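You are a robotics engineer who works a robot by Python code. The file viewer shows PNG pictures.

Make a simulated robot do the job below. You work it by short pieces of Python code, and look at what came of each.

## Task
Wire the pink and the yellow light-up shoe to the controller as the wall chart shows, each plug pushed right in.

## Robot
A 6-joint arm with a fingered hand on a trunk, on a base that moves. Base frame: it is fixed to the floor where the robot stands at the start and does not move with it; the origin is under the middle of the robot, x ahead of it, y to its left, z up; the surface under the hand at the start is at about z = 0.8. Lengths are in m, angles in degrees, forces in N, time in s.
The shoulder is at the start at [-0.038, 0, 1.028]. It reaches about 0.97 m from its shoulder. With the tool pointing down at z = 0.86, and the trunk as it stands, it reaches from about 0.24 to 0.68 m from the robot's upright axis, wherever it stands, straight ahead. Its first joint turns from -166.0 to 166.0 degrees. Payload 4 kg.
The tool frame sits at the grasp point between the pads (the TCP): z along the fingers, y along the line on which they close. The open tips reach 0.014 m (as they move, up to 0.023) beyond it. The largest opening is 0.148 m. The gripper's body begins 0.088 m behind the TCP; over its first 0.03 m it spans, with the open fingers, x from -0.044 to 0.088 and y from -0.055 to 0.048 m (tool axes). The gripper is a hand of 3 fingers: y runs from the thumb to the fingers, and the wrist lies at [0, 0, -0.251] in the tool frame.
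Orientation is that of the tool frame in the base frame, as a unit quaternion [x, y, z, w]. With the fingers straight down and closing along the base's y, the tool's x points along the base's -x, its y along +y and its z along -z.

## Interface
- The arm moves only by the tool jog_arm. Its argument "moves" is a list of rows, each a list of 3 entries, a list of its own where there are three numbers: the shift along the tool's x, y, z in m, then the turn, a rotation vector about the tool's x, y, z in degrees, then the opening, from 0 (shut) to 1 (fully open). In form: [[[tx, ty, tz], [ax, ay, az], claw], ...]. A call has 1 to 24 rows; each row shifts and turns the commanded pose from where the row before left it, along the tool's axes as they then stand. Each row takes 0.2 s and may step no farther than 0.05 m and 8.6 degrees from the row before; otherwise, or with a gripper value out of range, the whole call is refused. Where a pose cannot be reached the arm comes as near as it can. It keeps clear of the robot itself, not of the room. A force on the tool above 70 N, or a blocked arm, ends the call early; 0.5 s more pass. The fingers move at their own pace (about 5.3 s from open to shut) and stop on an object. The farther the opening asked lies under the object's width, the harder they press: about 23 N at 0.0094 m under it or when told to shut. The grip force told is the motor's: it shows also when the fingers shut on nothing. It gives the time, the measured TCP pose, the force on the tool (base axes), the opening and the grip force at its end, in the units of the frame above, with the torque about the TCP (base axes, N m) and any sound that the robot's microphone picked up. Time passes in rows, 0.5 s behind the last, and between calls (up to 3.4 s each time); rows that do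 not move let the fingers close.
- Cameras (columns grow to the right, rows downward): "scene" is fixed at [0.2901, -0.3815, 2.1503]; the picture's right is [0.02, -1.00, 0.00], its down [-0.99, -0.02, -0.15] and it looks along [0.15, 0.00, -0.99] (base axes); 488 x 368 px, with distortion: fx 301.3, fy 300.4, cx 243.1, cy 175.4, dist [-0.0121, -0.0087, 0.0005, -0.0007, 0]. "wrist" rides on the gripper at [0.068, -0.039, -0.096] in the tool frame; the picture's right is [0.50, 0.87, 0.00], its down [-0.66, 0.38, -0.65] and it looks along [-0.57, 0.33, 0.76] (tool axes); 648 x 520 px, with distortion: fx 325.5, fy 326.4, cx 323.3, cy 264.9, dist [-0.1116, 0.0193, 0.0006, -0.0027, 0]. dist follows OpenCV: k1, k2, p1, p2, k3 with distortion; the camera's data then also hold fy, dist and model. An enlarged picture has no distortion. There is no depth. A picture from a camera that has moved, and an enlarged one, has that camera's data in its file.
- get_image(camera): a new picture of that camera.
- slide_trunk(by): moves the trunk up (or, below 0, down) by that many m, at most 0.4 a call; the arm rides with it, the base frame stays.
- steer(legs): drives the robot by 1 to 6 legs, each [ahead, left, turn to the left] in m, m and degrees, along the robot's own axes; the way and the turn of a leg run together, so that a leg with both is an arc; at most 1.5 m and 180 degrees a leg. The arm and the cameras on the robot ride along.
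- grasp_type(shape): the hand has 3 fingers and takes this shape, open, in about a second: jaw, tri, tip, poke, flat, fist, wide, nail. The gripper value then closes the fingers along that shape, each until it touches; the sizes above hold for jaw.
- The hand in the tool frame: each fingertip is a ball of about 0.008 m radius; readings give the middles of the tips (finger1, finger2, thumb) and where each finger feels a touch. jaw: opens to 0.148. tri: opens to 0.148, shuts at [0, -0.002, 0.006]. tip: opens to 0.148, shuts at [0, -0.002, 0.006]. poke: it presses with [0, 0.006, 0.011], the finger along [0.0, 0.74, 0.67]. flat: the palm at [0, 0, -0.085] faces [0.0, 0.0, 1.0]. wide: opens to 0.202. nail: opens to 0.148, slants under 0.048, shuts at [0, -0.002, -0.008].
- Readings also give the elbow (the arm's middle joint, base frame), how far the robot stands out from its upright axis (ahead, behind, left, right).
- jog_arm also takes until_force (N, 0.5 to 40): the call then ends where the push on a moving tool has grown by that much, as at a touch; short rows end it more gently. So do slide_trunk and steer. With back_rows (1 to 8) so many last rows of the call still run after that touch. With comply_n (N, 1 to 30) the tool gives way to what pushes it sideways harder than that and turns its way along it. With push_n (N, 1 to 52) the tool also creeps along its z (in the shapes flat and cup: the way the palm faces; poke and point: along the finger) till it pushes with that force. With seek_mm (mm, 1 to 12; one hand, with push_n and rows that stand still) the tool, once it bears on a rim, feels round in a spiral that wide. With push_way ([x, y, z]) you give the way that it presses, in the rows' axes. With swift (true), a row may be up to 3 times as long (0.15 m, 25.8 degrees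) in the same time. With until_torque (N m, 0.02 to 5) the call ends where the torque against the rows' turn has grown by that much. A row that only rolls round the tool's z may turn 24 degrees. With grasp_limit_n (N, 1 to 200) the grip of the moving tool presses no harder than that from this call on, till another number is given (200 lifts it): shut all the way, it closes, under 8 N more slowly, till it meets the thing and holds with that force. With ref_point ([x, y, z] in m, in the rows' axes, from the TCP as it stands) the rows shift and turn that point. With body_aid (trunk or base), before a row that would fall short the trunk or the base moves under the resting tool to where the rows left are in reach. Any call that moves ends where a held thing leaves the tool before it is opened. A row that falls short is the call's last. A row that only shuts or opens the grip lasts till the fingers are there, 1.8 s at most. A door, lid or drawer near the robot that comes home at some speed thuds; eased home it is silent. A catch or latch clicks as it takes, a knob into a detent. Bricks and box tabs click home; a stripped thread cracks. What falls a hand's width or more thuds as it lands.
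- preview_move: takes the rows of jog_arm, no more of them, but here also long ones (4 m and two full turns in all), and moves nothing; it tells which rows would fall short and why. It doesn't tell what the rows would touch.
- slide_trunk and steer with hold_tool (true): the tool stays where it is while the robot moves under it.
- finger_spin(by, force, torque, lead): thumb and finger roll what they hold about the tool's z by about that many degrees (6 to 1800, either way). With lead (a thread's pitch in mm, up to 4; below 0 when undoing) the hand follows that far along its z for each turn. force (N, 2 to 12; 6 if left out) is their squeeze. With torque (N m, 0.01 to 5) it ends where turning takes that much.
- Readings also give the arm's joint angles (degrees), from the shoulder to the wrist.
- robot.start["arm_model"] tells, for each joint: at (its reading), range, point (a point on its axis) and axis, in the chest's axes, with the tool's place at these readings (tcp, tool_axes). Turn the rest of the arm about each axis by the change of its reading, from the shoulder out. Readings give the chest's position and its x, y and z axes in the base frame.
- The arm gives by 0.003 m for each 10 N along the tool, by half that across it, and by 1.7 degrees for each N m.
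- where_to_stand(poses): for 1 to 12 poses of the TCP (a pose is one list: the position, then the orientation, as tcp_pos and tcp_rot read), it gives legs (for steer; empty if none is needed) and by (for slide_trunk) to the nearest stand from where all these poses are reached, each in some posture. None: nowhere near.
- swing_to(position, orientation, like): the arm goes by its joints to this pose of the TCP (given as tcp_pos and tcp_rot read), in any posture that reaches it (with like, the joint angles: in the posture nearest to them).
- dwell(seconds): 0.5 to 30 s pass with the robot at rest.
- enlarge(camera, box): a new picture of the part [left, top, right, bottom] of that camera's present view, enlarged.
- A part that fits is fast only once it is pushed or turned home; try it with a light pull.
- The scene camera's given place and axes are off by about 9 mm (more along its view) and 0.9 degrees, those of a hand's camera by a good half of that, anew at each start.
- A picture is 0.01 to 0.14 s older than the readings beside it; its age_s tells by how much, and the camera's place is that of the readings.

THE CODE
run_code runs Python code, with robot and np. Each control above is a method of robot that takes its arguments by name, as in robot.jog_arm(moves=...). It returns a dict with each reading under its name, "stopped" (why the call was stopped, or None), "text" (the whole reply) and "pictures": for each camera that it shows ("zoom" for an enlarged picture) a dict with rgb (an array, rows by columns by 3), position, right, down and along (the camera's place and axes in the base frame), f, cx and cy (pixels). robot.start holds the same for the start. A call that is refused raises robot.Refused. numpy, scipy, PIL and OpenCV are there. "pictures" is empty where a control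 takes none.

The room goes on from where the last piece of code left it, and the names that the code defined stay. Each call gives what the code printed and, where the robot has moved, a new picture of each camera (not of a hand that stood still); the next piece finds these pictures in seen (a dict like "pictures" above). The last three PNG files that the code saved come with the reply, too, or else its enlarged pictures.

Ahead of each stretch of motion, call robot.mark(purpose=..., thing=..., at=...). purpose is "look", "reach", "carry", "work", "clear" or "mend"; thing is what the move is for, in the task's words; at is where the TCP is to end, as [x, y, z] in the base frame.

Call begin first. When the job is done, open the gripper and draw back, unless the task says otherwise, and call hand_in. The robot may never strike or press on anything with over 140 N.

Request:
begin()

```text
The code runs in /workdir/runs/start0.
clock: 0.0
tcp_pos: [0.2756, -0.2095, 1.1098]
tcp_rot: [0.0, 1.0, 0.0, 0.001]
force: [0.2, 0.4, -0.8]
wrist_torque: [-0.05, 0.0, 0.0]
grip_width: 0.1478
finger_force: 0.1
shape: jaw
fingertips: [[0.0706, 0.0415, 0.0059], [-0.0714, 0.0406, 0.006], [-0.0006, -0.0817, 0.0065]]
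joint angles: [40.5, -9.6, 0.0, 104.1, 7.1, 77.3, -131.5]
elbow: [0.0108, 0.0149, 1.3979]
trunk travel left (down, up): [-0.178, 0.139]
robot x, y, heading: [0.0003, -0.0023, 0.3]
stands out: [0.358, 0.313, 0.355, 0.3]
chest position: [-0.0672, -0.0001, 1.0337]
chest axes: [[0.9824, 0.0, -0.1865], [0.0, 1.0, 0.0], [0.1865, 0.0, 0.9824]]
at 0 s; pictures: scene, wrist
```

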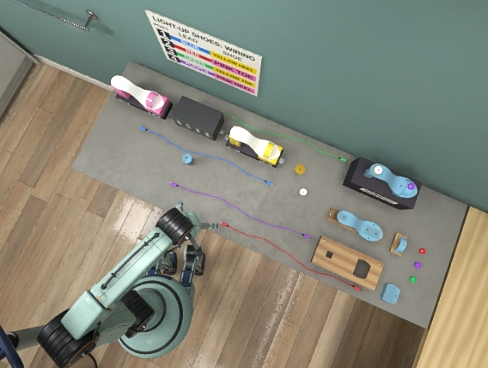

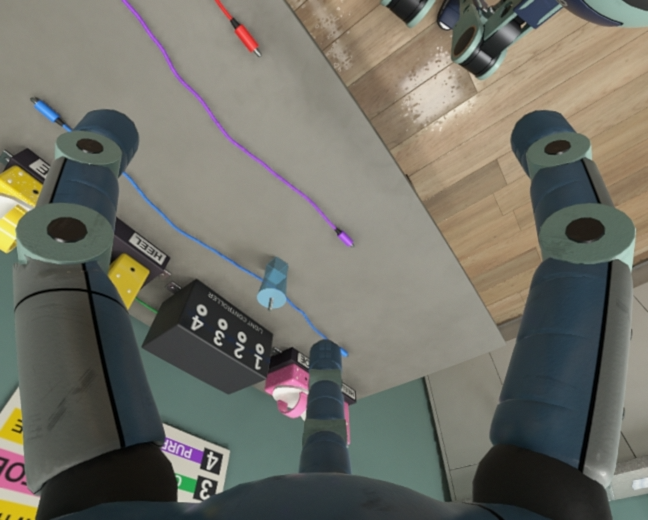

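```python
print(robot.start.keys())
print(robot.start['arm_model'])
for k,v in robot.start['pictures'].items():
    print(k,{a:b for a,b in v.items() if a!='rgb'})
from PIL import Image
def zoom(cam,box,name):
    r=robot.enlarge(camera=cam,box=box)
    p=r['pictures']['zoom']
    Image.fromarray(p['rgb']).save(name)
    return p
z1=zoom('scene',[135,0,275,105],'z1.png')
z2=zoom('scene',[100,60,240,165],'z2.png')
z3=zoom('scene',[200,100,360,220],'z3.png')
print({a:b for a,b in z1.items() if a!='rgb'}, z1['rgb'].shape)
```

```text
dict_keys(['stopped', 'text', 'clock', 'tcp_pos', 'tcp_rot', 'force', 'wrist_torque', 'grip_width', 'finger_force', 'shape', 'fingertips', 'joint angles', 'elbow', 'trunk travel left (down, up)', 'robot x, y, heading', 'stands out', 'chest position', 'chest axes', 'pictures', 'arm_model'])
{'at': [40.45, -9.61, 0.0, 104.14, 7.13, 77.33, -131.52], 'range': [[-164.0, 164.0], [-84.0, 118.0], [0.0, 0.0], [2.0, 147.0], [-164.0, 164.0], [-115.0, 115.0], [-172.0, 172.0]], 'point': [[0.03, 0.0, -0.1675], [0.03, 0.0, 0.0], [0.0157, 0.0122, 0.1107], [0.011, 0.0162, 0.3755], [0.0971, -0.0572, 0.4047], [0.2754, -0.2092, 0.3861], [0.2885, -0.2092, 0.3174]], 'axis': [[0.0, 0.0, -1.0], [0.6488, 0.761, 0.0], [0.0, 0.0, 0.0], [0.6488, 0.761, 0.0], [0.7586, -0.6468, -0.0789], [0.6512, 0.7487, 0.1238], [0.1868, -0.0001, -0.9824]], 'slides': [False, False, False, False, False, False, False], 'tcp': [0.3223, -0.2093, 0.1399], 'tool_axes': [[-0.9824, -0.0001, -0.1868], [0.0, 1.0, -0.0001], [0.1868, -0.0001, -0.9824]]}
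scene {'position': array([ 0.2901, -0.3815,  2.1503]), 'right': array([ 0.0226, -0.9997,  0.    ]), 'down': array([-0.9891, -0.0224, -0.1459]), 'along': array([ 0.1458,  0.0033, -0.9893]), 'f': 301.3, 'cx': 243.1, 'cy': 175.4, 'fy': 300.4, 'dist': array([-0.0121, -0.0087,  0.0005, -0.0007,  0.    ]), 'model': 'radial', 'age_s': 0.017}
wrist {'position': array([ 0.2076, -0.2484,  1.2066]), 'right': array([-5.027e-01,  8.645e-01, -7.000e-04]), 'down': array([0.6538, 0.3806, 0.6539]), 'along': array([ 0.5656,  0.3283, -0.7566]), 'f': 325.5, 'cx': 323.3, 'cy': 264.9, 'fy': 326.4, 'dist': array([-0.1116,  0.0193,  0.0006, -0.0027,  0.    ]), 'model': 'radial', 'age_s': 0.015}
{'position': array([ 0.2901, -0.3815,  2.1503]), 'right': array([ 0.0226, -0.9997,  0.    ]), 'down': array([-0.9891, -0.0224, -0.1459]), 'along': array([ 0.1458,  0.0033, -0.9893]), 'f': 1042.8, 'cx': 376.7, 'cy': 615.4, 'age_s': 0.017} (372, 488, 3)
at 0 s; pictures: z1.png, z2.png, z3.png
```

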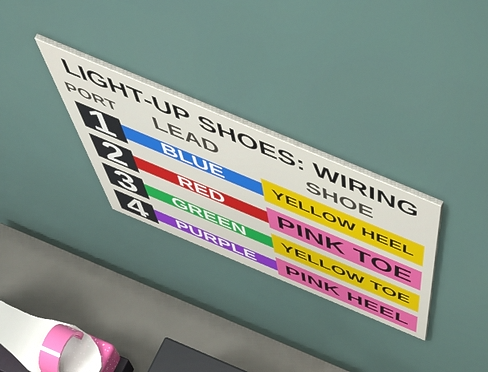

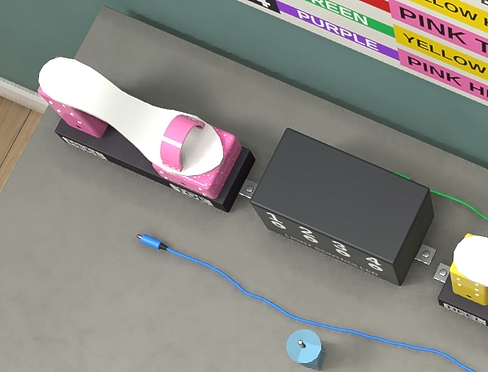

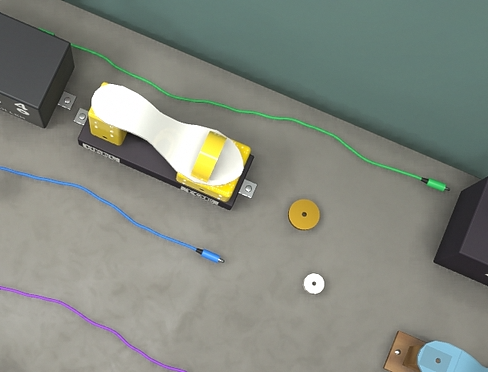

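```python
z1=zoom('wrist',[130,240,310,400],'z1.png')
z2=zoom('wrist',[0,80,200,320],'z2.png')
z3=zoom('wrist',[200,0,290,72],'z3.png')
```

```text
at 0 s; pictures: z1.png, z2.png, z3.png
```

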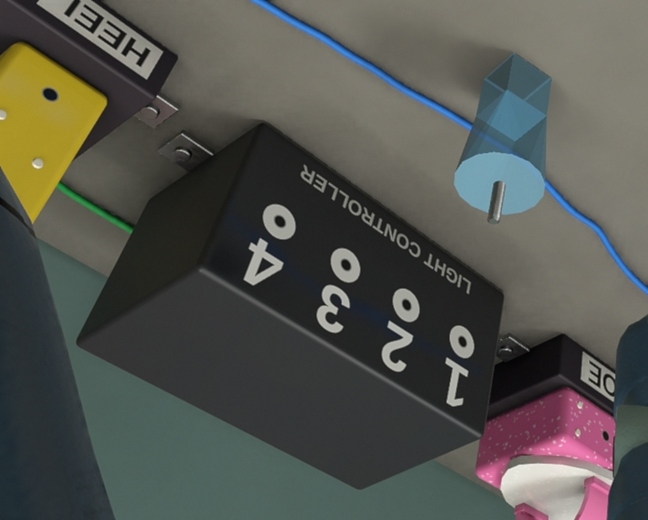

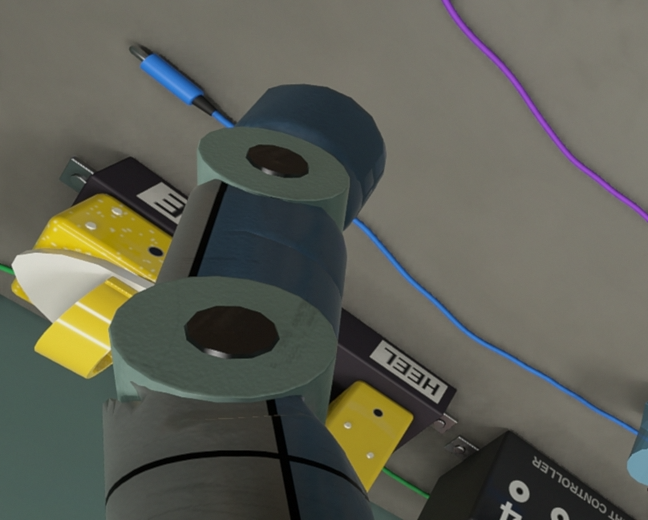

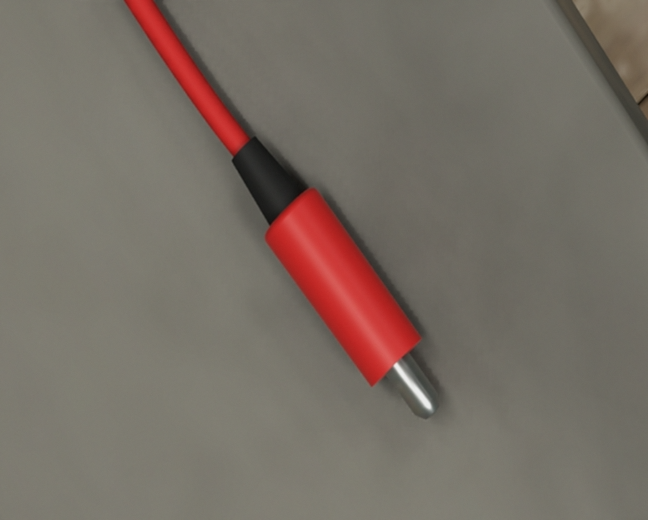

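```python
z1=zoom('scene',[165,85,245,145],'z1.png')
z2=zoom('scene',[215,115,295,175],'z2.png')
z3=zoom('scene',[100,70,180,135],'z3.png')
```

```text
at 0 s; pictures: z1.png, z2.png, z3.png
```

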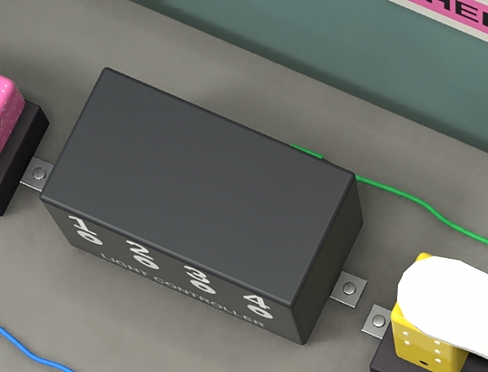

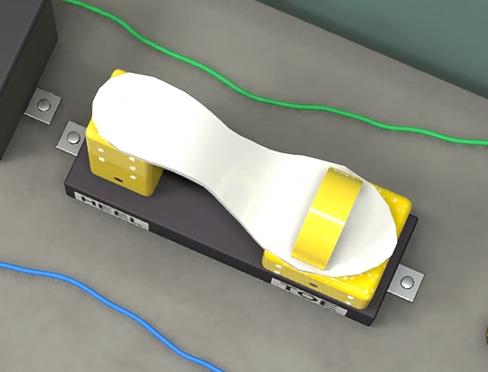

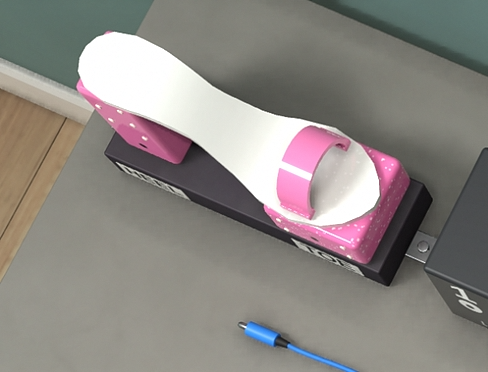

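```python
z1=zoom('scene',[150,150,330,270],'z1.png')
z2=zoom('scene',[290,190,450,310],'z2.png')
z3=zoom('scene',[0,180,250,368],'z3.png')
```

```text
at 0 s; pictures: z1.png, z2.png, z3.png
```

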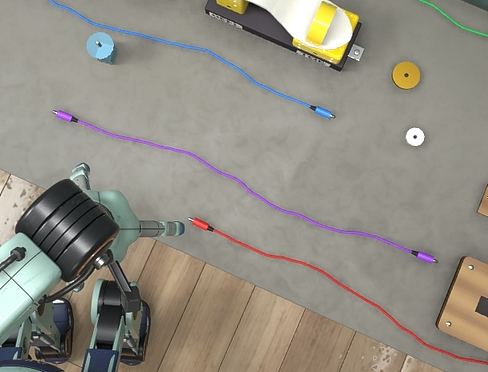

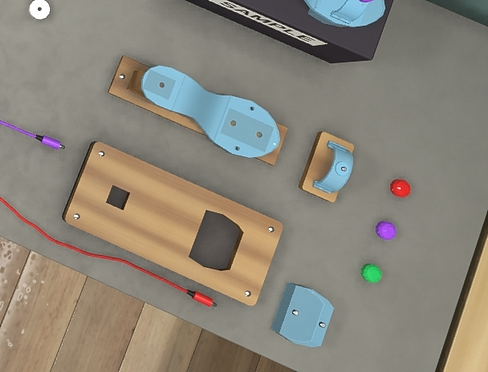

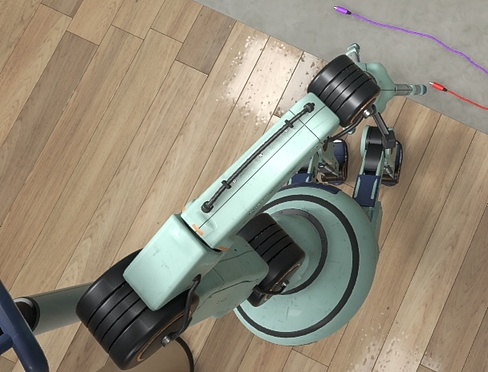

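```python
import cv2
from scipy.spatial.transform import Rotation as Rot
np.set_printoptions(precision=4,suppress=True,linewidth=160)
def ray(p,u,v):
    if 'dist' in p and p['dist'] is not None:
        K=np.array([[p['f'],0,p['cx']],[0,p.get('fy',p['f']),p['cy']],[0,0,1.]])
        x,y=cv2.undistortPointsIter(np.array([[[u,v]]],float),K,np.array(p['dist'],float),None,None,(3,100,1e-9))[0,0]
    else:
        x=(u-p['cx'])/p['f'];y=(v-p['cy'])/p.get('fy',p['f'])
    d=x*np.array(p['right'])+y*np.array(p['down'])+np.array(p['along'])
    return np.array(p['position']),d/np.linalg.norm(d)
def onz(p,u,v,z):
    o,d=ray(p,u,v);return o+d*(z-o[2])/d[2]
def tri(rs):
    A=np.zeros((3,3));b=np.zeros(3)
    for o,d in rs:
        M=np.eye(3)-np.outer(d,d);A+=M;b+=M@o
    X=np.linalg.solve(A,b)
    return X,[np.linalg.norm(np.cross(X-o,d)) for o,d in rs]
def proj(p,X):
    X=np.atleast_2d(X)-p['position']
    c=np.stack([X@p['right'],X@p['down'],X@p['along']],1)
    x=c[:,0]/c[:,2];y=c[:,1]/c[:,2]
    if 'dist' in p:
        k1,k2,p1,p2,k3=p['dist'];r2=x*x+y*y;s=1+k1*r2+k2*r2*r2
        x,y=x*s+2*p1*x*y+p2*(r2+2*x*x),y*s+p1*(r2+2*y*y)+2*p2*x*y
    return np.stack([p['cx']+p['f']*x,p['cy']+p.get('fy',p['f'])*y],1)
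S0=robot.start['pictures']['scene'];W0=robot.start['pictures']['wrist']
wc=zoom('wrist',[130,240,310,400],'a.png'); sc=zoom('scene',[165,85,245,145],'b.png')
pairs={'p1':((461,342),(90,238)),'p2':((405,305),(146,262)),'p3':((345,265),(203,287)),'p4':((279,222),(260,312)),
'topFR':((201,268),(293,306)),'topFL':((482,437),(41,198)),'topBR':((78,343),(355,174)),'topBL':((359,489),(106,68)),'botFR':((263,122),(304,345)),'screwR':((183,155),(349,289)),'screwY':((149,113),(379,321)),'screwL':((506,349),(39,174))}
for k,(a,b) in pairs.items():
    print(k,*tri([ray(wc,*a),ray(sc,*b)]))
wr=zoom('wrist',[200,0,290,72],'c.png')
for n,px in dict(tip=(431,416),front=(396,364),rear=(290,212),relief=(243,148),e1=(372,386),e2=(421,343)).items():
    print(n,onz(wr,*px,0.8055))
z1=zoom('wrist',[480,90,648,300],'z1.png')
z2=zoom('wrist',[250,320,400,490],'z2.png')
z3=zoom('scene',[150,190,230,255],'z3.png')
```

```text
p1 [ 0.7105 -0.0912  0.854 ] [np.float64(0.0024446860398643915), np.float64(0.0024446860398644175)]
p2 [ 0.6931 -0.1332  0.854 ] [np.float64(0.00250652408199854), np.float64(0.002506524081998632)]
p3 [ 0.6748 -0.1754  0.8546] [np.float64(0.002083481606024392), np.float64(0.0020834816060244354)]
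p4 [ 0.6565 -0.2176  0.8557] [np.float64(0.0017763686755635586), np.float64(0.0017763686755635439)]
topFR [ 0.6482 -0.2453  0.9022] [np.float64(0.000572913094660063), np.float64(0.0005729130946600057)]
topFL [ 0.7237 -0.0653  0.9016] [np.float64(0.0020382028095852892), np.float64(0.0020382028095852446)]
topBR [ 0.7466 -0.2856  0.8999] [np.float64(0.0006540573315452039), np.float64(0.0006540573315451337)]
topBL [ 0.822  -0.1058  0.9001] [np.float64(0.0018914262224854496), np.float64(0.0018914262224853956)]
botFR [ 0.6464 -0.2449  0.8028] [np.float64(0.0016611040993915903), np.float64(0.0016611040993916386)]
screwR [ 0.6896 -0.2772  0.8071] [np.float64(0.0011137858100350453), np.float64(0.0011137858100349373)]
screwY [ 0.6648 -0.3006  0.8082] [np.float64(0.001018869384633306), np.float64(0.0010188693846331762)]
screwL [ 0.7778 -0.0376  0.8011] [np.float64(0.0026162849044982575), np.float64(0.002616284904498258)]
tip [ 0.2844 -0.2827  0.8055]
front [ 0.2804 -0.291   0.8055]
rear [ 0.2696 -0.3143  0.8055]
relief [ 0.2656 -0.3238  0.8055]
e1 [ 0.2855 -0.2934  0.8055]
e2 [ 0.2754 -0.2884  0.8055]
at 0 s; pictures: z1.png, z2.png, z3.png
```

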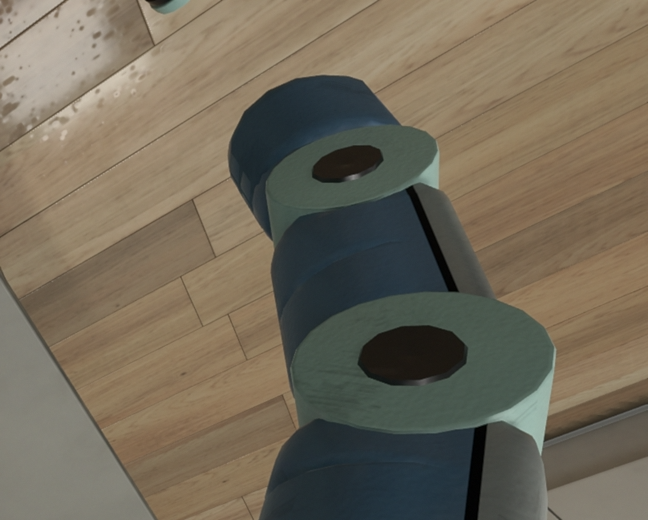

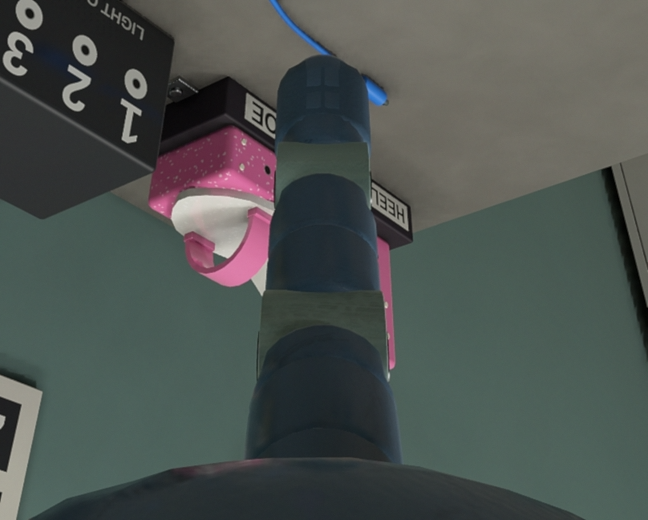

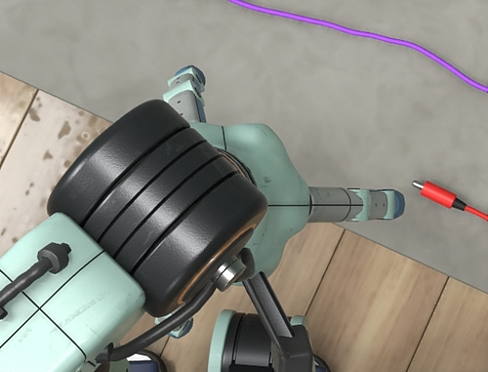

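```python
R0=Rot.from_quat(robot.start['tcp_rot']).as_matrix();P0=np.array(robot.start['tcp_pos'])
def totool(p,P,R):
    q=dict(p);q['position']=R.T@(p['position']-P)
    for k in('right','down','along'):q[k]=R.T@p[k]
    return q
WT=totool(W0,P0,R0);print({k:v for k,v in WT.items() if k!='rgb'})
print(proj(WT,np.array(robot.start['fingertips'])))
for hw in (0.008,0.009,0.010,0.011):
  out=[]
  for px in [(90,147),(67,229),(55,147),(121,150),(17,232),(114,235)]:
    o,d=ray(WT,*px);out.append(o+d*(hw-o[0])/d[0])
  print(hw,np.array(out)[:,1:].round(4).tolist())
# table frame
U=np.array([0.6565-0.7105,-0.2176+0.0912,0]);U/=np.linalg.norm(U);V=np.cross([0,0,1],U);print(U,V,np.degrees(np.arctan2(V[1],V[0])))
O=np.array([0.6837,-0.1544,0])
def T(X):X=np.array(X)-O;return np.array([X@U,X@V,X[2]])
for n,(px,z) in dict(blueL=((143,129),.805),blueR=((269,183),.805),purL=((174,184),.805),purR=((307,236),.805),redL=((224,225),.805),redR=((356,287),.805),greenR=((343,159),.805),greenL=((215,109),.805),heel=((187,158),.86),gold=((300,169),.81),white=((303,192),.81),tFL=((72,168),.8),tBL=((130,62),.8),tBR=((468,207),.8),tFR=((425,327),.8),boardFL=((311,260),.81),boardBL=((321,236),.81),sampleFL=((342,184),.8),
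   pH=((123.5,95.4),.84),pT=((151.7,111.7),.84),yH=((234.4,143.9),.84),yT=((266.5,159.7),.84)).items():
    X=onz(S0,*px,z);print(n,X,T(X))
print('robot',T([0,0,0]))
wy=zoom('wrist',[0,80,200,320],'a.png');sy=zoom('scene',[215,115,295,175],'b.png')
wp=zoom('wrist',[250,320,400,490],'a.png');sp=zoom('scene',[100,70,180,135],'b.png');sf=zoom('scene',[100,60,240,165],'b.png')
for n,rs in dict(yH=[ray(wy,378,412),ray(sy,118,179)],yT=[ray(wy,156,251),ray(sy,314,279)],pT=[ray(wp,268,170),ray(sp,315,239)],heeltop=[ray(wc,499,183),ray(sf,303,346)]).items():
    X,e=tri(rs);print(n,X,T(X),e)
z1=zoom('scene',[195,90,245,128],'z1.png')
z2=zoom('scene',[320,140,370,178],'z2.png')
z3=zoom('scene',[165,140,215,178],'z3.png')
```

```text
{'position': array([ 0.0678, -0.0389, -0.0969]), 'right': array([ 0.5027,  0.8645, -0.0003]), 'down': array([-0.6551,  0.3806, -0.6526]), 'along': array([-0.5641,  0.3283,  0.7577]), 'f': 325.5, 'cx': 323.3, 'cy': 264.9, 'fy': 326.4, 'dist': array([-0.1116,  0.0193,  0.0006, -0.0027,  0.    ]), 'model': 'radial', 'age_s': 0.015}
[[532.6008 151.1994]
 [320.9573 361.0239]
 [110.1673 148.684 ]]
0.008 [[-0.0804, -0.01], [-0.0681, -0.042], [-0.0862, -0.0166], [-0.0739, -0.0048], [-0.0749, -0.0478], [-0.0595, -0.0384]]
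0.009 [[-0.0797, -0.0114], [-0.0676, -0.0429], [-0.0854, -0.018], [-0.0733, -0.0063], [-0.0743, -0.0486], [-0.0591, -0.0394]]
0.01 [[-0.079, -0.0129], [-0.0671, -0.0439], [-0.0846, -0.0193], [-0.0727, -0.0078], [-0.0737, -0.0494], [-0.0588, -0.0404]]
0.011 [[-0.0783, -0.0143], [-0.0666, -0.0448], [-0.0839, -0.0206], [-0.0721, -0.0094], [-0.0731, -0.0502], [-0.0584, -0.0413]]
[-0.3929 -0.9196  0.    ] [ 0.9196 -0.3929  0.    ] -23.13290948069224
blueL [0.6955 0.0907 0.805 ] [-0.23   -0.0854  0.805 ]
blueR [ 0.4564 -0.4943  0.805 ] [ 0.4018 -0.0755  0.805 ]
purL [ 0.4422 -0.0674  0.805 ] [ 0.0149 -0.2563  0.805 ]
purR [ 0.2252 -0.6635  0.805 ] [ 0.6483 -0.2216  0.805 ]
redL [ 0.2649 -0.2979  0.805 ] [ 0.2965 -0.3287  0.805 ]
redR [ 0.0135 -0.8732  0.805 ] [ 0.9243 -0.3339  0.805 ]
greenR [ 0.5745 -0.8307  0.805 ] [0.6648 0.1653 0.805 ]
greenL [ 0.7997 -0.2388  0.805 ] [0.032  0.1398 0.805 ]
heel [ 0.5518 -0.1306  0.86  ] [ 0.0299 -0.1307  0.86  ]
gold [ 0.5227 -0.6332  0.81  ] [0.5035 0.0401 0.81  ]
white [ 0.4186 -0.6461  0.81  ] [ 0.5563 -0.0506  0.81  ]
tFL [0.5059 0.4044 0.8   ] [-0.444 -0.383  0.8  ]
tBL [1.0308 0.18   0.8   ] [-0.4439  0.1878  0.8   ]
tBR [ 0.368  -1.3947  0.8   ] [1.2646 0.1969 0.8   ]
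tFR [-0.1479 -1.1674  0.8   ] [ 1.2583 -0.3667  0.8   ]
boardFL [ 0.1235 -0.6791  0.81  ] [ 0.7026 -0.309   0.81  ]
boardBL [ 0.2268 -0.7238  0.81  ] [ 0.7031 -0.1965  0.81  ]
sampleFL [ 0.4599 -0.8248  0.8   ] [0.7044 0.0576 0.8   ]
pH [0.8432 0.1798 0.84  ] [-0.37    0.0153  0.84  ]
pT [0.7674 0.0447 0.84  ] [-0.216  -0.0012  0.84  ]
yH [ 0.6249 -0.3351  0.84  ] [0.1892 0.0169 0.84  ]
yT [ 0.5561 -0.4792  0.84  ] [0.3488 0.0102 0.84  ]
robot [ 0.1266 -0.6894  0.    ]
yH [ 0.621  -0.3367  0.8558] [0.1923 0.014  0.8558] [np.float64(0.00127503936383466), np.float64(0.0012750393638346718)]
yT [ 0.551  -0.4789  0.8531] [0.3506 0.0055 0.8531] [np.float64(0.0007121697508101415), np.float64(0.000712169750810113)]
pT [0.7643 0.036  0.8515] [-0.2068 -0.0007  0.8515] [np.float64(0.0021681907619043083), np.float64(0.0021681907619043317)]
heeltop [ 0.5479 -0.1357  0.8776] [ 0.0362 -0.1322  0.8776] [np.float64(0.00311634663409643), np.float64(0.003116346634096412)]
at 0 s; pictures: z1.png, z2.png, z3.png
```

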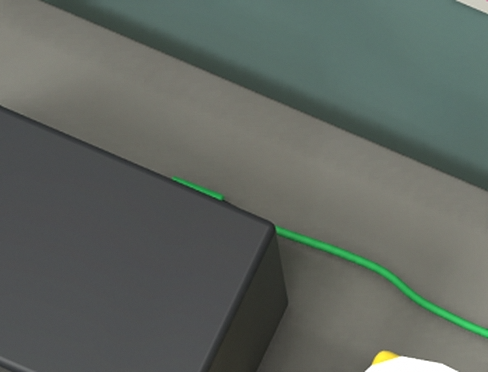

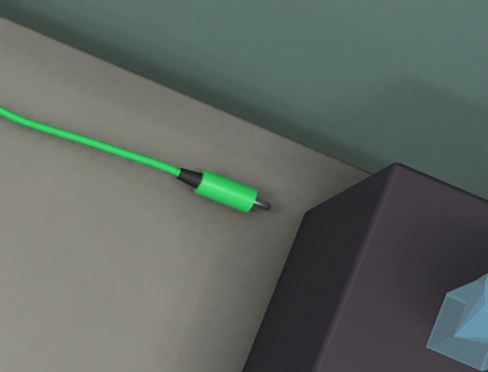

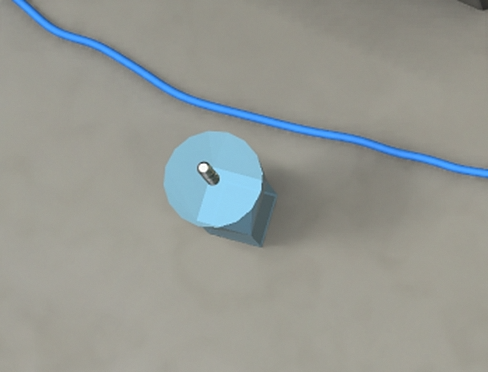

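```python
a=zoom('wrist',[200,430,260,478],'z1.png')
b=zoom('scene',[60,20,190,118],'z2.png')
c=zoom('wrist',[235,248,315,312],'z3.png')
```

```text
at 0 s; pictures: z1.png, z2.png, z3.png
```

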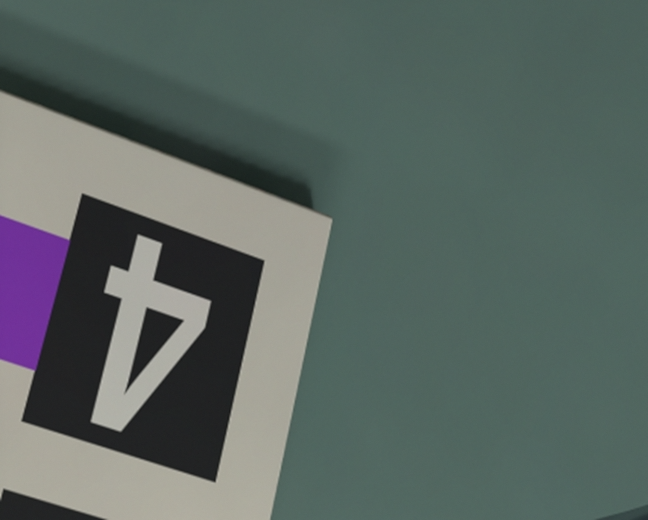

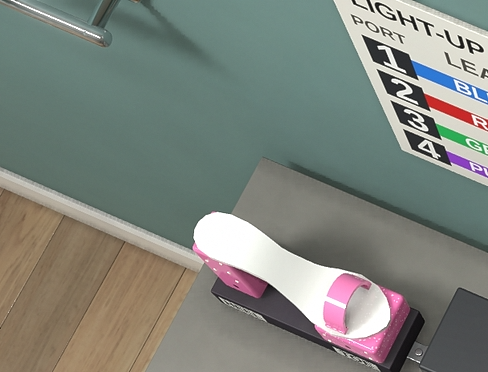

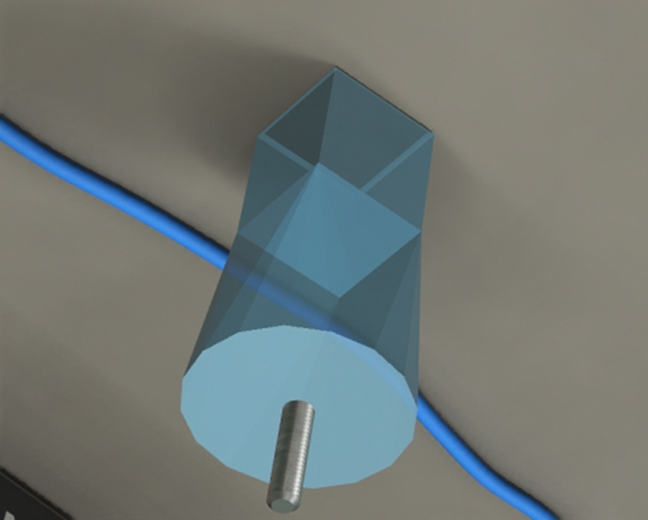

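```python
X,e=tri([ray(a,332,218),ray(b,402,149)]);print('chart',T(X),e)
print('base board',T(onz(b,0,187,0)),T(onz(b,195,272,0)))
b0=(onz(c,258,135,.8)+onz(c,434,132,.8))/2;print('heel base',T(b0),T(onz(c,336,66,.8)),T(onz(c,258,135,.8)),T(onz(c,434,132,.8)))
for px in[(299,408),(283,505)]:
    print(tri([ray(c,*px),(b0,np.array([0,0,1.]))]))
from PIL import ImageDraw
PZ={}
ims=[]
for n,px in dict(blueL=(143,129),blueR=(269,183),purL=(174,184),purR=(307,236),redL=(224,225),redR=(356,287)).items():
    r=robot.enlarge(camera='scene',box=[px[0]-20,px[1]-15,px[0]+20,px[1]+15]);PZ[n]=r['pictures']['zoom'];ims.append(PZ[n]['rgb']);print(n,PZ[n]['rgb'].shape,PZ[n]['f'])
h=min(i.shape[0] for i in ims);w=min(i.shape[1] for i in ims)
ims=[i[:h,:w] for i in ims];print(h,w)
Image.fromarray(np.vstack([np.hstack(ims[0:2]),np.hstack(ims[2:4]),np.hstack(ims[4:6])])).save('z1.png')
```

```text
chart [-0.2134  0.2156  0.9542] [np.float64(0.0016009973057693448), np.float64(0.0016009973057693405)]
base board [-1.3922  0.1864  0.    ] [-0.9396  0.1893  0.    ]
heel base [ 0.038  -0.1306  0.8   ] [ 0.0525 -0.141   0.8   ] [ 0.0484 -0.1158  0.8   ] [ 0.0275 -0.1454  0.8   ]
(array([ 0.5487, -0.1381,  0.877 ]), [np.float64(0.00016106840120686813), np.float64(0.00016106840120692735)])
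(array([ 0.5487, -0.1381,  0.9004]), [np.float64(0.00015895727722571397), np.float64(0.00015895727722567567)])
blueL (372, 488, 3) 3660.9
blueR (372, 488, 3) 3668.7
purL (372, 488, 3) 3676.7
purR (372, 488, 3) 3660.9
redL (372, 488, 3) 3668.7
redR (372, 488, 3) 3629.7
372 488
at 0 s; pictures: z1.png
```

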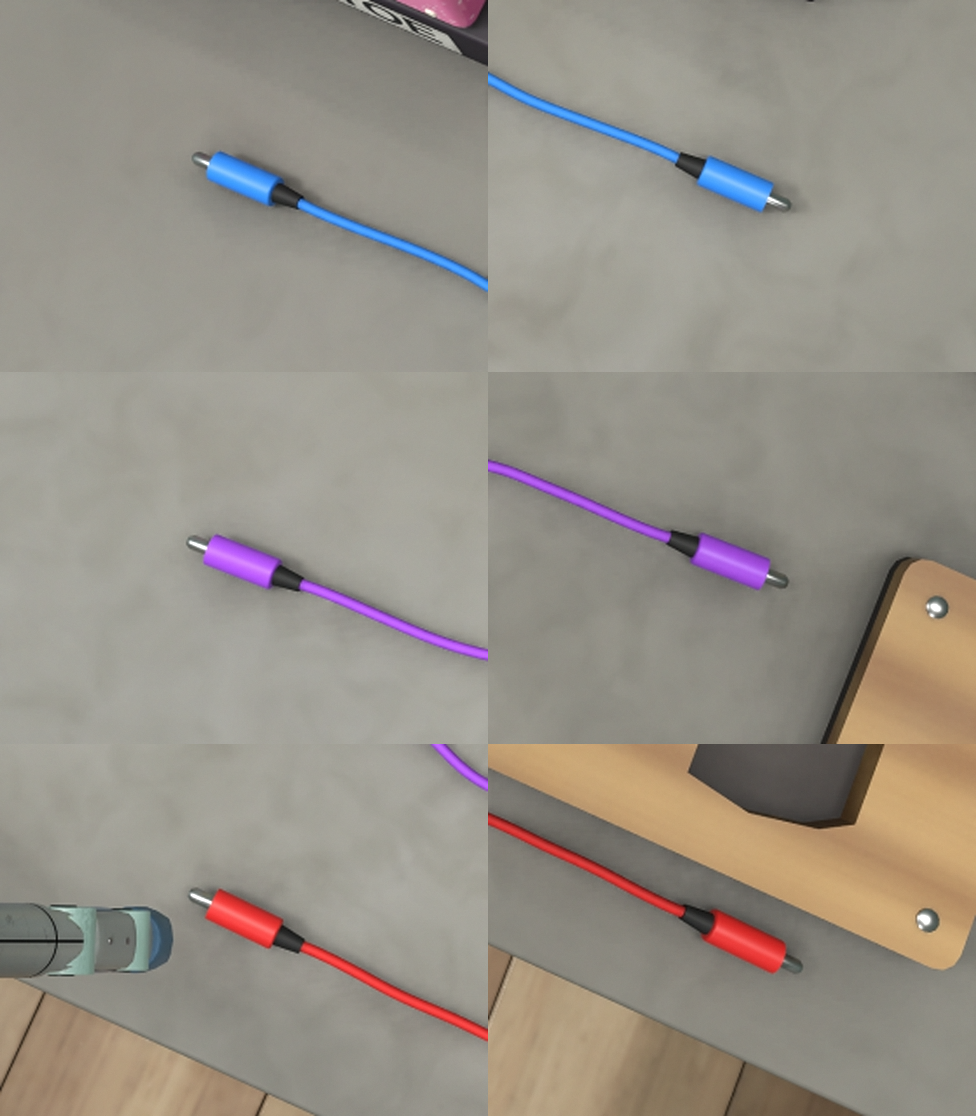

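```python
from scipy.optimize import least_squares
AM=robot.start['arm_model']
def fk(q,full=False):
    R=np.eye(3);t=np.zeros(3);pts=[]
    for i in range(7):
        ax=np.array(AM['axis'][i]);p=np.array(AM['point'][i]);pts.append(R@p+t)
        if np.linalg.norm(ax)<.5:continue
        r=Rot.from_rotvec(ax/np.linalg.norm(ax)*np.radians(q[i]-AM['at'][i])).as_matrix()
        t=t+R@(p-r@p);R=R@r
    P=R@np.array(AM['tcp'])+t;RR=R@np.array(AM['tool_axes']).T
    return (P,RR,pts) if full else (P,RR)
last=robot.start
def chest(r=None):
    r=r or last;return np.array(r['chest position']),np.array(r['chest axes']).T
cp,cR=chest();P,R=fk(AM['at']);print(cp+cR@P,cR@R)
IDX=[0,1,3,4,5,6]
def ik(P,R,q0=None,ch=None):
    cp,cR=ch or chest();q0=np.array(q0 if q0 is not None else last['joint angles'],float)
    Pc=cR.T@(P-cp);Rc=cR.T@R
    def f(x):
        q=q0.copy();q[IDX]=x;p,r=fk(q);return np.r_[(p-Pc)*5,Rot.from_matrix(r.T@Rc).as_rotvec()]
    s=least_squares(f,q0[IDX],method='lm');q=q0.copy();q[IDX]=s.x;return q,np.linalg.norm(s.fun)
Z=np.array([0,0,1.])
def B(u,v,z):return O+u*U+v*V+z*Z
CD={'f1':np.array([np.sqrt(3)/2,.5,0]),'th':np.array([0,-1.,0])}
def hand(yaw,th,C,roll=0):
    """yaw: pin heading in table frame (0=+u, 90=+v); th: lean from upright; C: finger on top"""
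    d=np.cos(np.radians(yaw))*U+np.sin(np.radians(yaw))*V;t=np.radians(th)
    z=d*np.sin(t)-Z*np.cos(t);c=d*np.cos(t)+Z*np.sin(t)
    Mb=np.stack([c,np.cross(z,c),z],1);ct=CD[C];Mt=np.stack([ct,np.cross(Z,ct),Z],1)
    return Rot.from_rotvec(d*np.radians(roll)).as_matrix()@Mb@Mt.T
pl={}
for n,(f,r) in dict(blueL=((211,164),(277,192)),blueR=((281,197),(214,169)),purL=((208,175),(275,203)),purR=((279,203),(211,175)),redL=((211,159),(277,189)),redR=((296,214),(222,181))).items():
    F=onz(PZ[n],*f,.8055);Rr=onz(PZ[n],*r,.8055);pl[n]=(F,Rr);d=T(F)-T(Rr);print(n,T(F),T(Rr),np.linalg.norm(d).round(4),np.degrees(np.arctan2(d[1],d[0])).round(1))
def track(poses,q=None,P=None,R=None,ch=None,n=12):
    q=np.array(last['joint angles']) if q is None else q
    P=np.array(last['tcp_pos']) if P is None else P;R=Rot.from_quat(last['tcp_rot']).as_matrix() if R is None else R
    for name,P1,R1 in poses:
        rv=Rot.from_matrix(R1@R.T).as_rotvec();qs=[]
        for s in np.linspace(0,1,n+1)[1:]:
            q,e=ik(P+(P1-P)*s,Rot.from_rotvec(rv*s).as_matrix()@R,q,ch);qs.append(q)
        print(name,q[IDX].round(0),round(e,3),'max',np.abs(np.array(qs))[:,IDX].max(0).round(0));P,R=P1,R1
    return q
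for C in('f1','th'):
    print(C)
    track([('mid',B(0,-.22,1.0),hand(225 if C=='f1' else 100,25,C)),('blueL',B(-.22,-.085,.82),hand(180,50,C)),('p1',B(-.069,-.02,.865),hand(90,50,C)),('blueR',B(.39,-.075,.82),hand(0,50,C)),('yH',B(.192,-.01,.865),hand(90,50,C)),('purL',B(.02,-.256,.82),hand(180,50,C)),('pH',B(-.365,-.01,.865),hand(90,50,C)),('purR',B(.2,-.24,.82),hand(0,50,C)),('p4',B(.069,-.02,.865),hand(90,50,C)),('redL',B(.3,-.33,.82),hand(180,50,C))])
```

```text
[ 0.2755 -0.2094  1.111 ] [[-0.9999 -0.      0.0003]
 [-0.0001  1.     -0.0001]
 [-0.0003 -0.0001 -0.9999]]
blueL [-0.2453 -0.0827  0.8055] [-0.2174 -0.0822  0.8055] 0.0279 -178.8
blueR [ 0.4159 -0.0737  0.8055] [ 0.3892 -0.0744  0.8055] 0.0267 1.5
purL [ 0.0011 -0.2581  0.8055] [ 0.0281 -0.2572  0.8055] 0.0271 -178.1
purR [ 0.6622 -0.2218  0.8055] [ 0.636  -0.2228  0.8055] 0.0262 2.2
redL [ 0.2817 -0.3249  0.8055] [ 0.3079 -0.3248  0.8055] 0.0263 -179.7
redR [ 0.9447 -0.3352  0.8055] [ 0.9167 -0.3356  0.8055] 0.028 0.8
f1
mid [ 18.  25.  76.  22.  87. -75.] 0.0 max [ 37.  25. 103.  22.  87. 125.]
blueL [  8.  55.  60.  62.  59. -52.] 0.0 max [17. 55. 74. 62. 85. 72.]
p1 [   1.   35.   92.  250.   18. -174.] 0.0 max [  9.  51.  96. 250.  52. 174.]
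blueR [  28.   54.   63.  307.   62. -184.] 0.0 max [ 28.  54.  96. 307.  62. 184.]
yH [ 29.  34.  99. 149.  15. -89.] 0.0 max [ 29.  51. 101. 302.  55. 183.]
purL [ 32.  34. 110.  67.  63. -91.] 0.0 max [ 36.  34. 112. 135.  63.  91.]
pH [ -21.   74.   12.  313.   52. -238.] 0.012 max [ 28.  74. 113. 313.  58. 238.]
purR [   8.  122.  -80.  299.  124. -232.] 0.0 max [ 21. 122.  80. 316. 124. 244.]
p4 [  15.  116.  -77.  356.   81. -292.] 0.0 max [ 15. 123.  85. 356. 120. 292.]
redL [  64.  126.  -74.  436.  136. -381.] 0.0 max [ 64. 129.  92. 436. 136. 381.]
th
mid [   7.    1.  113.   -3.   31. -171.] 0.0 max [ 36.  10. 113.   6.  73. 171.]
blueL [   8.   55.   60.   62.   59. -292.] 0.0 max [  9.  55. 113.  68.  59. 292.]
p1 [   1.   35.   92.  250.   18. -414.] 0.0 max [  9.  51.  96. 250.  52. 414.]
blueR [  28.   54.   63.  307.   62. -424.] 0.0 max [ 28.  54.  96. 307.  62. 424.]
yH [  29.   34.   99.  149.   15. -329.] 0.0 max [ 29.  51. 101. 302.  55. 423.]
purL [  32.   34.  110.   67.   63. -331.] 0.0 max [ 36.  34. 112. 135.  63. 331.]
pH [ -21.   74.   12.  313.   52. -478.] 0.012 max [ 28.  74. 113. 313.  58. 478.]
purR [   8.   35.  104.  305.   62. -394.] 0.0 max [ 21.  60. 104. 305.  63. 455.]
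p4 [  15.   32.  101.  199.   13. -371.] 0.0 max [ 15.  35. 109. 300.  59. 400.]
redL [  64.   44.   98.   44.   80. -341.] 0.0 max [ 64.  44. 116. 162.  80. 343.]
at 0 s; pictures: none, as the robot has not moved
```

```python
cp,cR=chest();print(T(cp))
for dz,du in((-.15,0),(-.17,-.2)):
    print(dz,du);C='f1'
    track([('mid',B(0,-.22,1.0),hand(225,25,C)),('blueL',B(-.22,-.085,.82),hand(180,50,C)),('p1',B(-.069,-.02,.865),hand(90,50,C)),('blueR',B(.39,-.075,.82),hand(0,50,C)),('yH',B(.192,-.01,.865),hand(90,50,C)),('purL',B(.02,-.256,.82),hand(180,50,C)),('pT',B(-.207,-.02,.865),hand(90,50,C))]+([('pH',B(-.365,-.01,.865),hand(90,50,C))] if du else [])+[('purR',B(.2,-.24,.82),hand(0,50,C)),('p4',B(.069,-.02,.865),hand(90,50,C)),('redL',B(.3,-.33,.82),hand(180,50,C))],ch=(cp+dz*Z+du*U,cR))
def pose(P,R):return list(map(float,P))+list(map(float,Rot.from_matrix(R).as_quat()))
print(robot.where_to_stand(poses=[pose(B(.655,.165,.815),hand(0,50,'th'))])['text'])
print(robot.where_to_stand(poses=[pose(B(-.365,-.01,.865),hand(90,50,'f1'))])['text'])
```

```text
[ 0.1531 -0.7511  1.0337]
-0.15 0
mid [ 19.  24.  53.  23. 109. -66.] 0.0 max [ 40.  24.  76.  23. 109. 125.]
blueL [  9.  43.  57.  56.  66. -38.] 0.0 max [ 18.  43.  57.  56. 106.  63.]
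p1 [  1.  23.  87. -57.  20. 130.] 0.0 max [ 10.  39.  92.  68.  59. 130.]
blueR [ 29.  42.  61. -48.  70. 163.] 0.0 max [ 29.  42.  92.  66.  70. 164.]
yH [31. 20. 95. 56. 11.  4.] 0.0 max [ 31.  38.  96.  63.  63. 162.]
purL [ 33.  17. 108.  59.  73. -74.] 0.0 max [ 38.  18. 109.  83.  73.  74.]
pT [-12.  33.  69. 126. -35. -49.] 0.0 max [ 31.  33. 112. 150.  66.  89.]
purR [  8.  19. 102. 131. -73.  11.] 0.0 max [ 12.  30. 102. 131.  73.  38.]
p4 [ 16.  18.  96. 149.  -7. -82.] 0.0 max [ 16.  18. 106. 149.  69.  82.]
redL [ 67.  29.  96.  41.  94. -91.] 0.0 max [ 67.  29. 113.  87.  94.  91.]
-0.17 -0.2
mid [ 41.  30.  42.  21. 122. -86.] 0.0 max [ 68.  30.  53.  21. 122. 151.]
blueL [ 27.  39.  64.  56.  80. -51.] 0.0 max [ 40.  39.  64.  56. 119.  81.]
p1 [24. 16. 96. 21.  8. 43.] 0.0 max [31. 35. 97. 73. 74. 49.]
blueR [ 47.  55.  36. -42.  66. 141.] 0.0 max [ 47.  55.  97.  56.  66. 145.]
yH [ 52.  29.  79.  62.  31. -10.] 0.0 max [ 52.  48.  83.  62.  56. 141.]
purL [ 56.  27.  92.  48.  91. -80.] 0.0 max [60. 28. 92. 71. 91. 80.]
pT [  8.  18.  91. -45.  16. 116.] 0.0 max [ 54.  24. 109.  81.  86. 116.]
pH [ -8.  30.  72. -50.  32. 125.] 0.0 max [  8.  30.  90.  51.  32. 125.]
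purR [ 33.  17. 104. -56.  56. 177.] 0.0 max [ 33.  25. 107.  66.  56. 177.]
p4 [40. 20. 92. 62. 19. -6.] 0.0 max [ 40.  20. 108.  70.  52. 174.]
redL [ 80.  54.  48.  38. 118. -86.] 0.0 max [ 80.  54.  96.  75. 118.  86.]
legs: [[0.225, -0.3, 0.0]]
by: -0.1
legs: [[0.15, 0.075, 0.0]]
by: 0.0
at 0 s; pictures: scene, wrist
```

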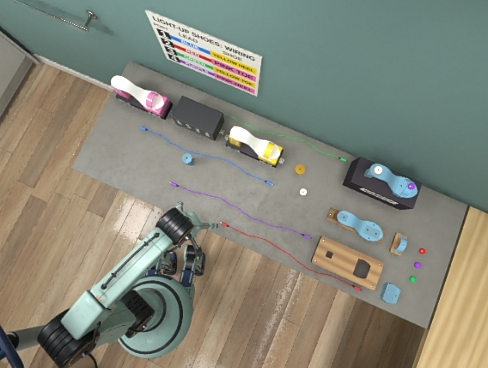

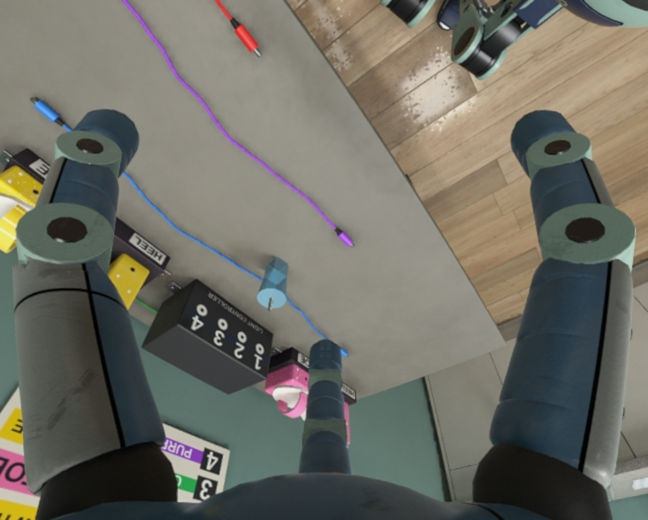

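```python
for dz,du,dv in((.12,-.17,.12),(0.,-.17,.18),(.12,-.17,.18)):
    print(dz,du,dv);C='f1';ch=(cp+dz*Z+du*U+dv*V,cR)
    P,R=B(-.22,-.085,.88),hand(180,50,C)
    q,e=ik(P,R,[20,40,0,80,-110,-60,120],ch);print(q.round(0),e)
    track([('blueL',B(-.22,-.085,.82),hand(180,50,C)),('p1',B(-.069,-.02,.865),hand(90,50,C)),('blueR',B(.39,-.075,.82),hand(0,50,C)),('yH',B(.192,-.01,.865),hand(90,50,C)),('purL',B(.02,-.256,.82),hand(180,50,C)),('pH',B(-.365,-.01,.865),hand(90,50,C)),('purR',B(.2,-.24,.82),hand(0,50,C)),('p4',B(.069,-.02,.865),hand(90,50,C)),('redL',B(.3,-.33,.82),hand(180,50,C)),('pT',B(-.207,-.02,.865),hand(90,50,C)),('redR',B(.35,-.3,.82),hand(0,50,C)),('p2',B(-.023,-.02,.865),hand(90,50,C))],q=q,P=P,R=R,ch=ch)
```

```text
0.12 -0.17 0.12
[  23.   45.    0.   98. -108.  -58.   92.] 1.3705333908306307e-15
blueL [  22.   53.   94. -105.  -57.   88.] 0.0 max [ 23.  53.  98. 107.  58.  92.]
p1 [ 17.  39. 123.   5. -42.  63.] 0.0 max [ 25.  51. 123.  97.  54.  85.]
blueR [ 45.  60.  80. 104. -40.  16.] 0.0 max [ 45.  60. 123. 104.  43.  63.]
yH [ 50.  46. 110. -42. -40.  83.] 0.0 max [ 50.  57. 112.  92.  40.  83.]
purL [  55.   51.  114. -122.  -62.   63.] 0.0 max [ 60.  51. 115. 122.  62.  82.]
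pH [-16.  47.  96.  64. -35.  26.] 0.0 max [ 51.  50. 132. 111.  60.  62.]
purR [ 27.  46. 125.  86. -45.  61.] 0.0 max [ 27.  46. 127.  86.  50.  62.]
p4 [ 36.  41. 121. -20. -43.  72.] 0.0 max [ 36.  45. 131.  78.  49.  72.]
redL [  82.   68.   77. -150.  -84.   69.] 0.0 max [ 82.  68. 122. 150.  84.  77.]
pT [ -1.  40. 116.  31. -38.  51.] 0.0 max [ 80.  63. 134. 141.  78.  71.]
redR [ 51.  49. 126.  56. -44.  69.] 0.0 max [ 51.  49. 137.  56.  53.  74.]
p2 [ 23.  39. 123.  -3. -43.  66.] 0.0 max [ 47.  48. 135.  51.  53.  73.]
0.0 -0.17 0.18
[  24.   25.    0.  113. -111.  -60.   97.] 2.0632985294216033e-15
blueL [  23.   32.  113. -106.  -58.   90.] 0.0 max [ 24.  32. 113. 111.  60.  97.]
p1 [ 16.  16. 137.   6. -33.  62.] 0.0 max [ 27.  31. 138. 100.  55.  88.]
blueR [ 49.  41. 100. 101. -38.  14.] 0.0 max [ 49.  41. 138. 101.  38.  60.]
yH [ 56.  26. 124. -55. -38.  93.] 0.0 max [ 56.  38. 126.  91.  38.  93.]
purL [  62.   31.  129. -131.  -66.   66.] 0.0 max [ 68.  32. 129. 131.  67.  93.]
pH [-22.  28. 109.  77. -37.  16.] 0.0 max [ 59.  29. 147. 120.  64.  69.]
purR [ 30.  24. 142.  89. -44.  53.] 0.0 max [ 30.  26. 143.  91.  51.  54.]
p4 [ 40.  19. 135. -30. -36.  79.] 0.0 max [ 40.  22. 147.  82.  44.  79.]
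redL [  90.   52.   90. -155.  -89.   66.] 0.0 max [ 90.  52. 136. 155.  89.  84.]
pT [ -5.  19. 129.  43. -33.  40.] 0.0 max [ 88.  47. 149. 148.  84.  73.]
redR [ 60.  28. 141.  53. -39.  62.] 0.0 max [ 60.  28. 153.  54.  47.  66.]
p2 [ 24.  16. 138.  -6. -34.  68.] 0.0 max [ 55.  25. 151.  48.  45.  68.]
0.12 -0.17 0.18
[  23.   41.    0.  111. -102.  -56.   83.] 1.8910741454479892e-15
blueL [ 22.  49. 107. -98. -55.  77.] 0.0 max [ 23.  49. 111. 102.  56.  82.]
p1 [ 15.  37. 133.   6. -51.  64.] 0.0 max [ 25.  48. 134.  91.  54.  74.]
blueR [ 47.  56.  94.  90. -38.  30.] 0.0 max [ 47.  56. 134.  90.  51.  66.]
yH [ 54.  44. 120. -41. -47.  77.] 0.0 max [ 54.  53. 122.  78.  47.  77.]
purL [  59.   51.  123. -122.  -58.   54.] 0.0 max [ 65.  51. 123. 122.  60.  75.]
pH [-21.  44. 106.  61. -41.  34.] 0.0 max [ 56.  49. 141. 110.  63.  59.]
purR [ 28.  46. 135.  75. -47.  75.] 0.0 max [ 28.  46. 137.  77.  52.  76.]
p4 [ 38.  39. 131. -19. -51.  68.] 0.0 max [ 38.  46. 141.  69.  58.  77.]
redL [  88.   66.   84. -153.  -81.   64.] 0.0 max [ 88.  66. 132. 153.  81.  70.]
pT [ -5.  38. 126.  31. -46.  55.] 0.0 max [ 86.  62. 143. 145.  75.  65.]
redR [ 56.  50. 135.  45. -50.  78.] 0.0 max [ 56.  50. 146.  45.  60.  83.]
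p2 [ 23.  38. 134.  -3. -51.  65.] 0.0 max [ 52.  49. 145.  41.  62.  81.]
at 0 s; pictures: none, as the robot has not moved
```

```python
LM=dict(p1=B(-.069,0,.854),p2=B(-.023,0,.854),p3=B(.023,0,.854),p4=B(.069,0,.854),yH=B(.1923,.014,.854),yT=B(.3506,.0055,.853),pT=B(-.2068,0,.852),pH=B(-.365,.012,.854))
def wz(X,half=54,cam='wrist',p=None):
    p=p or robot.get_image(camera=cam)['pictures'][cam]
    H,W=p['rgb'].shape[:2]
    if (np.array(X)-p['position'])@p['along']<0.02:return None
    c=(np.array(X)-p['position']);
    if np.hypot(c@p['right'],c@p['down'])/(c@p['along'])>1.45:return None
    u,v=proj(p,X)[0]
    if not(3<u<W-3 and 3<v<H-3):return None
    hh=half*H/W;u=np.clip(u,half,W-half);v=np.clip(v,hh,H-hh)
    return robot.enlarge(camera=cam,box=[int(u-half),int(v-hh),int(u+half),int(v+hh)])['pictures']['zoom']
SN=[]
def snap(names=None,half=54,show='lm.png',crop=130):
    p=robot.get_image(camera='wrist')['pictures']['wrist'];s=dict(r=last,p=p,z={})
    for n in names or LM:
        z=wz(LM[n],half,p=p)
        if z is not None:s['z'][n]=z
    SN.append(s);tiles=[]
    for n,z in s['z'].items():
        u,v=proj(z,LM[n])[0];im=Image.fromarray(z['rgb']).crop((int(u)-crop,int(v)-crop,int(u)+crop,int(v)+crop));d=ImageDraw.Draw(im);d.text((3,3),f"{n} {int(u)-crop},{int(v)-crop}",fill=(255,0,0));tiles.append(np.array(im))
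    if tiles and show:
        while len(tiles)%4:tiles.append(tiles[0]*0)
        Image.fromarray(np.vstack([np.hstack(tiles[i:i+4]) for i in range(0,len(tiles),4)])).save(show)
    return s
snap()
ch=(cp+.12*Z-.14*U+.10*V,cR)
P,R=B(-.15,-.12,.98),hand(180,42,'f1')
q1,e=ik(P,R,[20,40,0,80,-110,-60,120],ch);print(q1,e);q0=np.array(last['joint angles'])
for s in np.linspace(0,1,9):
    p,r,pts=fk(q0+(q1-q0)*s,True);print(T(ch[0]+ch[1]@p),T(ch[0]+ch[1]@pts[5]))
```

```text
[  25.517    28.8894    0.      103.7934 -121.0765  -57.9913  105.7718] 2.4003039965609077e-15
[ 0.0714 -0.2535  1.2312] [ 0.0712 -0.2539  1.4819]
[ 0.1451 -0.1914  1.2113] [ 0.0717 -0.2262  1.4484]
[ 0.188  -0.1182  1.2077] [ 0.0698 -0.201   1.4126]
[ 0.1871 -0.0406  1.2046] [ 0.0655 -0.1788  1.3748]
[0.1412 0.0251 1.1871] [ 0.0592 -0.1597  1.3353]
[0.0616 0.0588 1.1478] [ 0.051  -0.1442  1.2943]
[-0.0297  0.0453  1.0903] [ 0.0411 -0.1322  1.2523]
[-0.1073 -0.0185  1.0283] [ 0.0299 -0.1241  1.2095]
[-0.15   -0.1201  0.98  ] [ 0.0177 -0.12    1.1663]
at 0 s; pictures: lm.png
```

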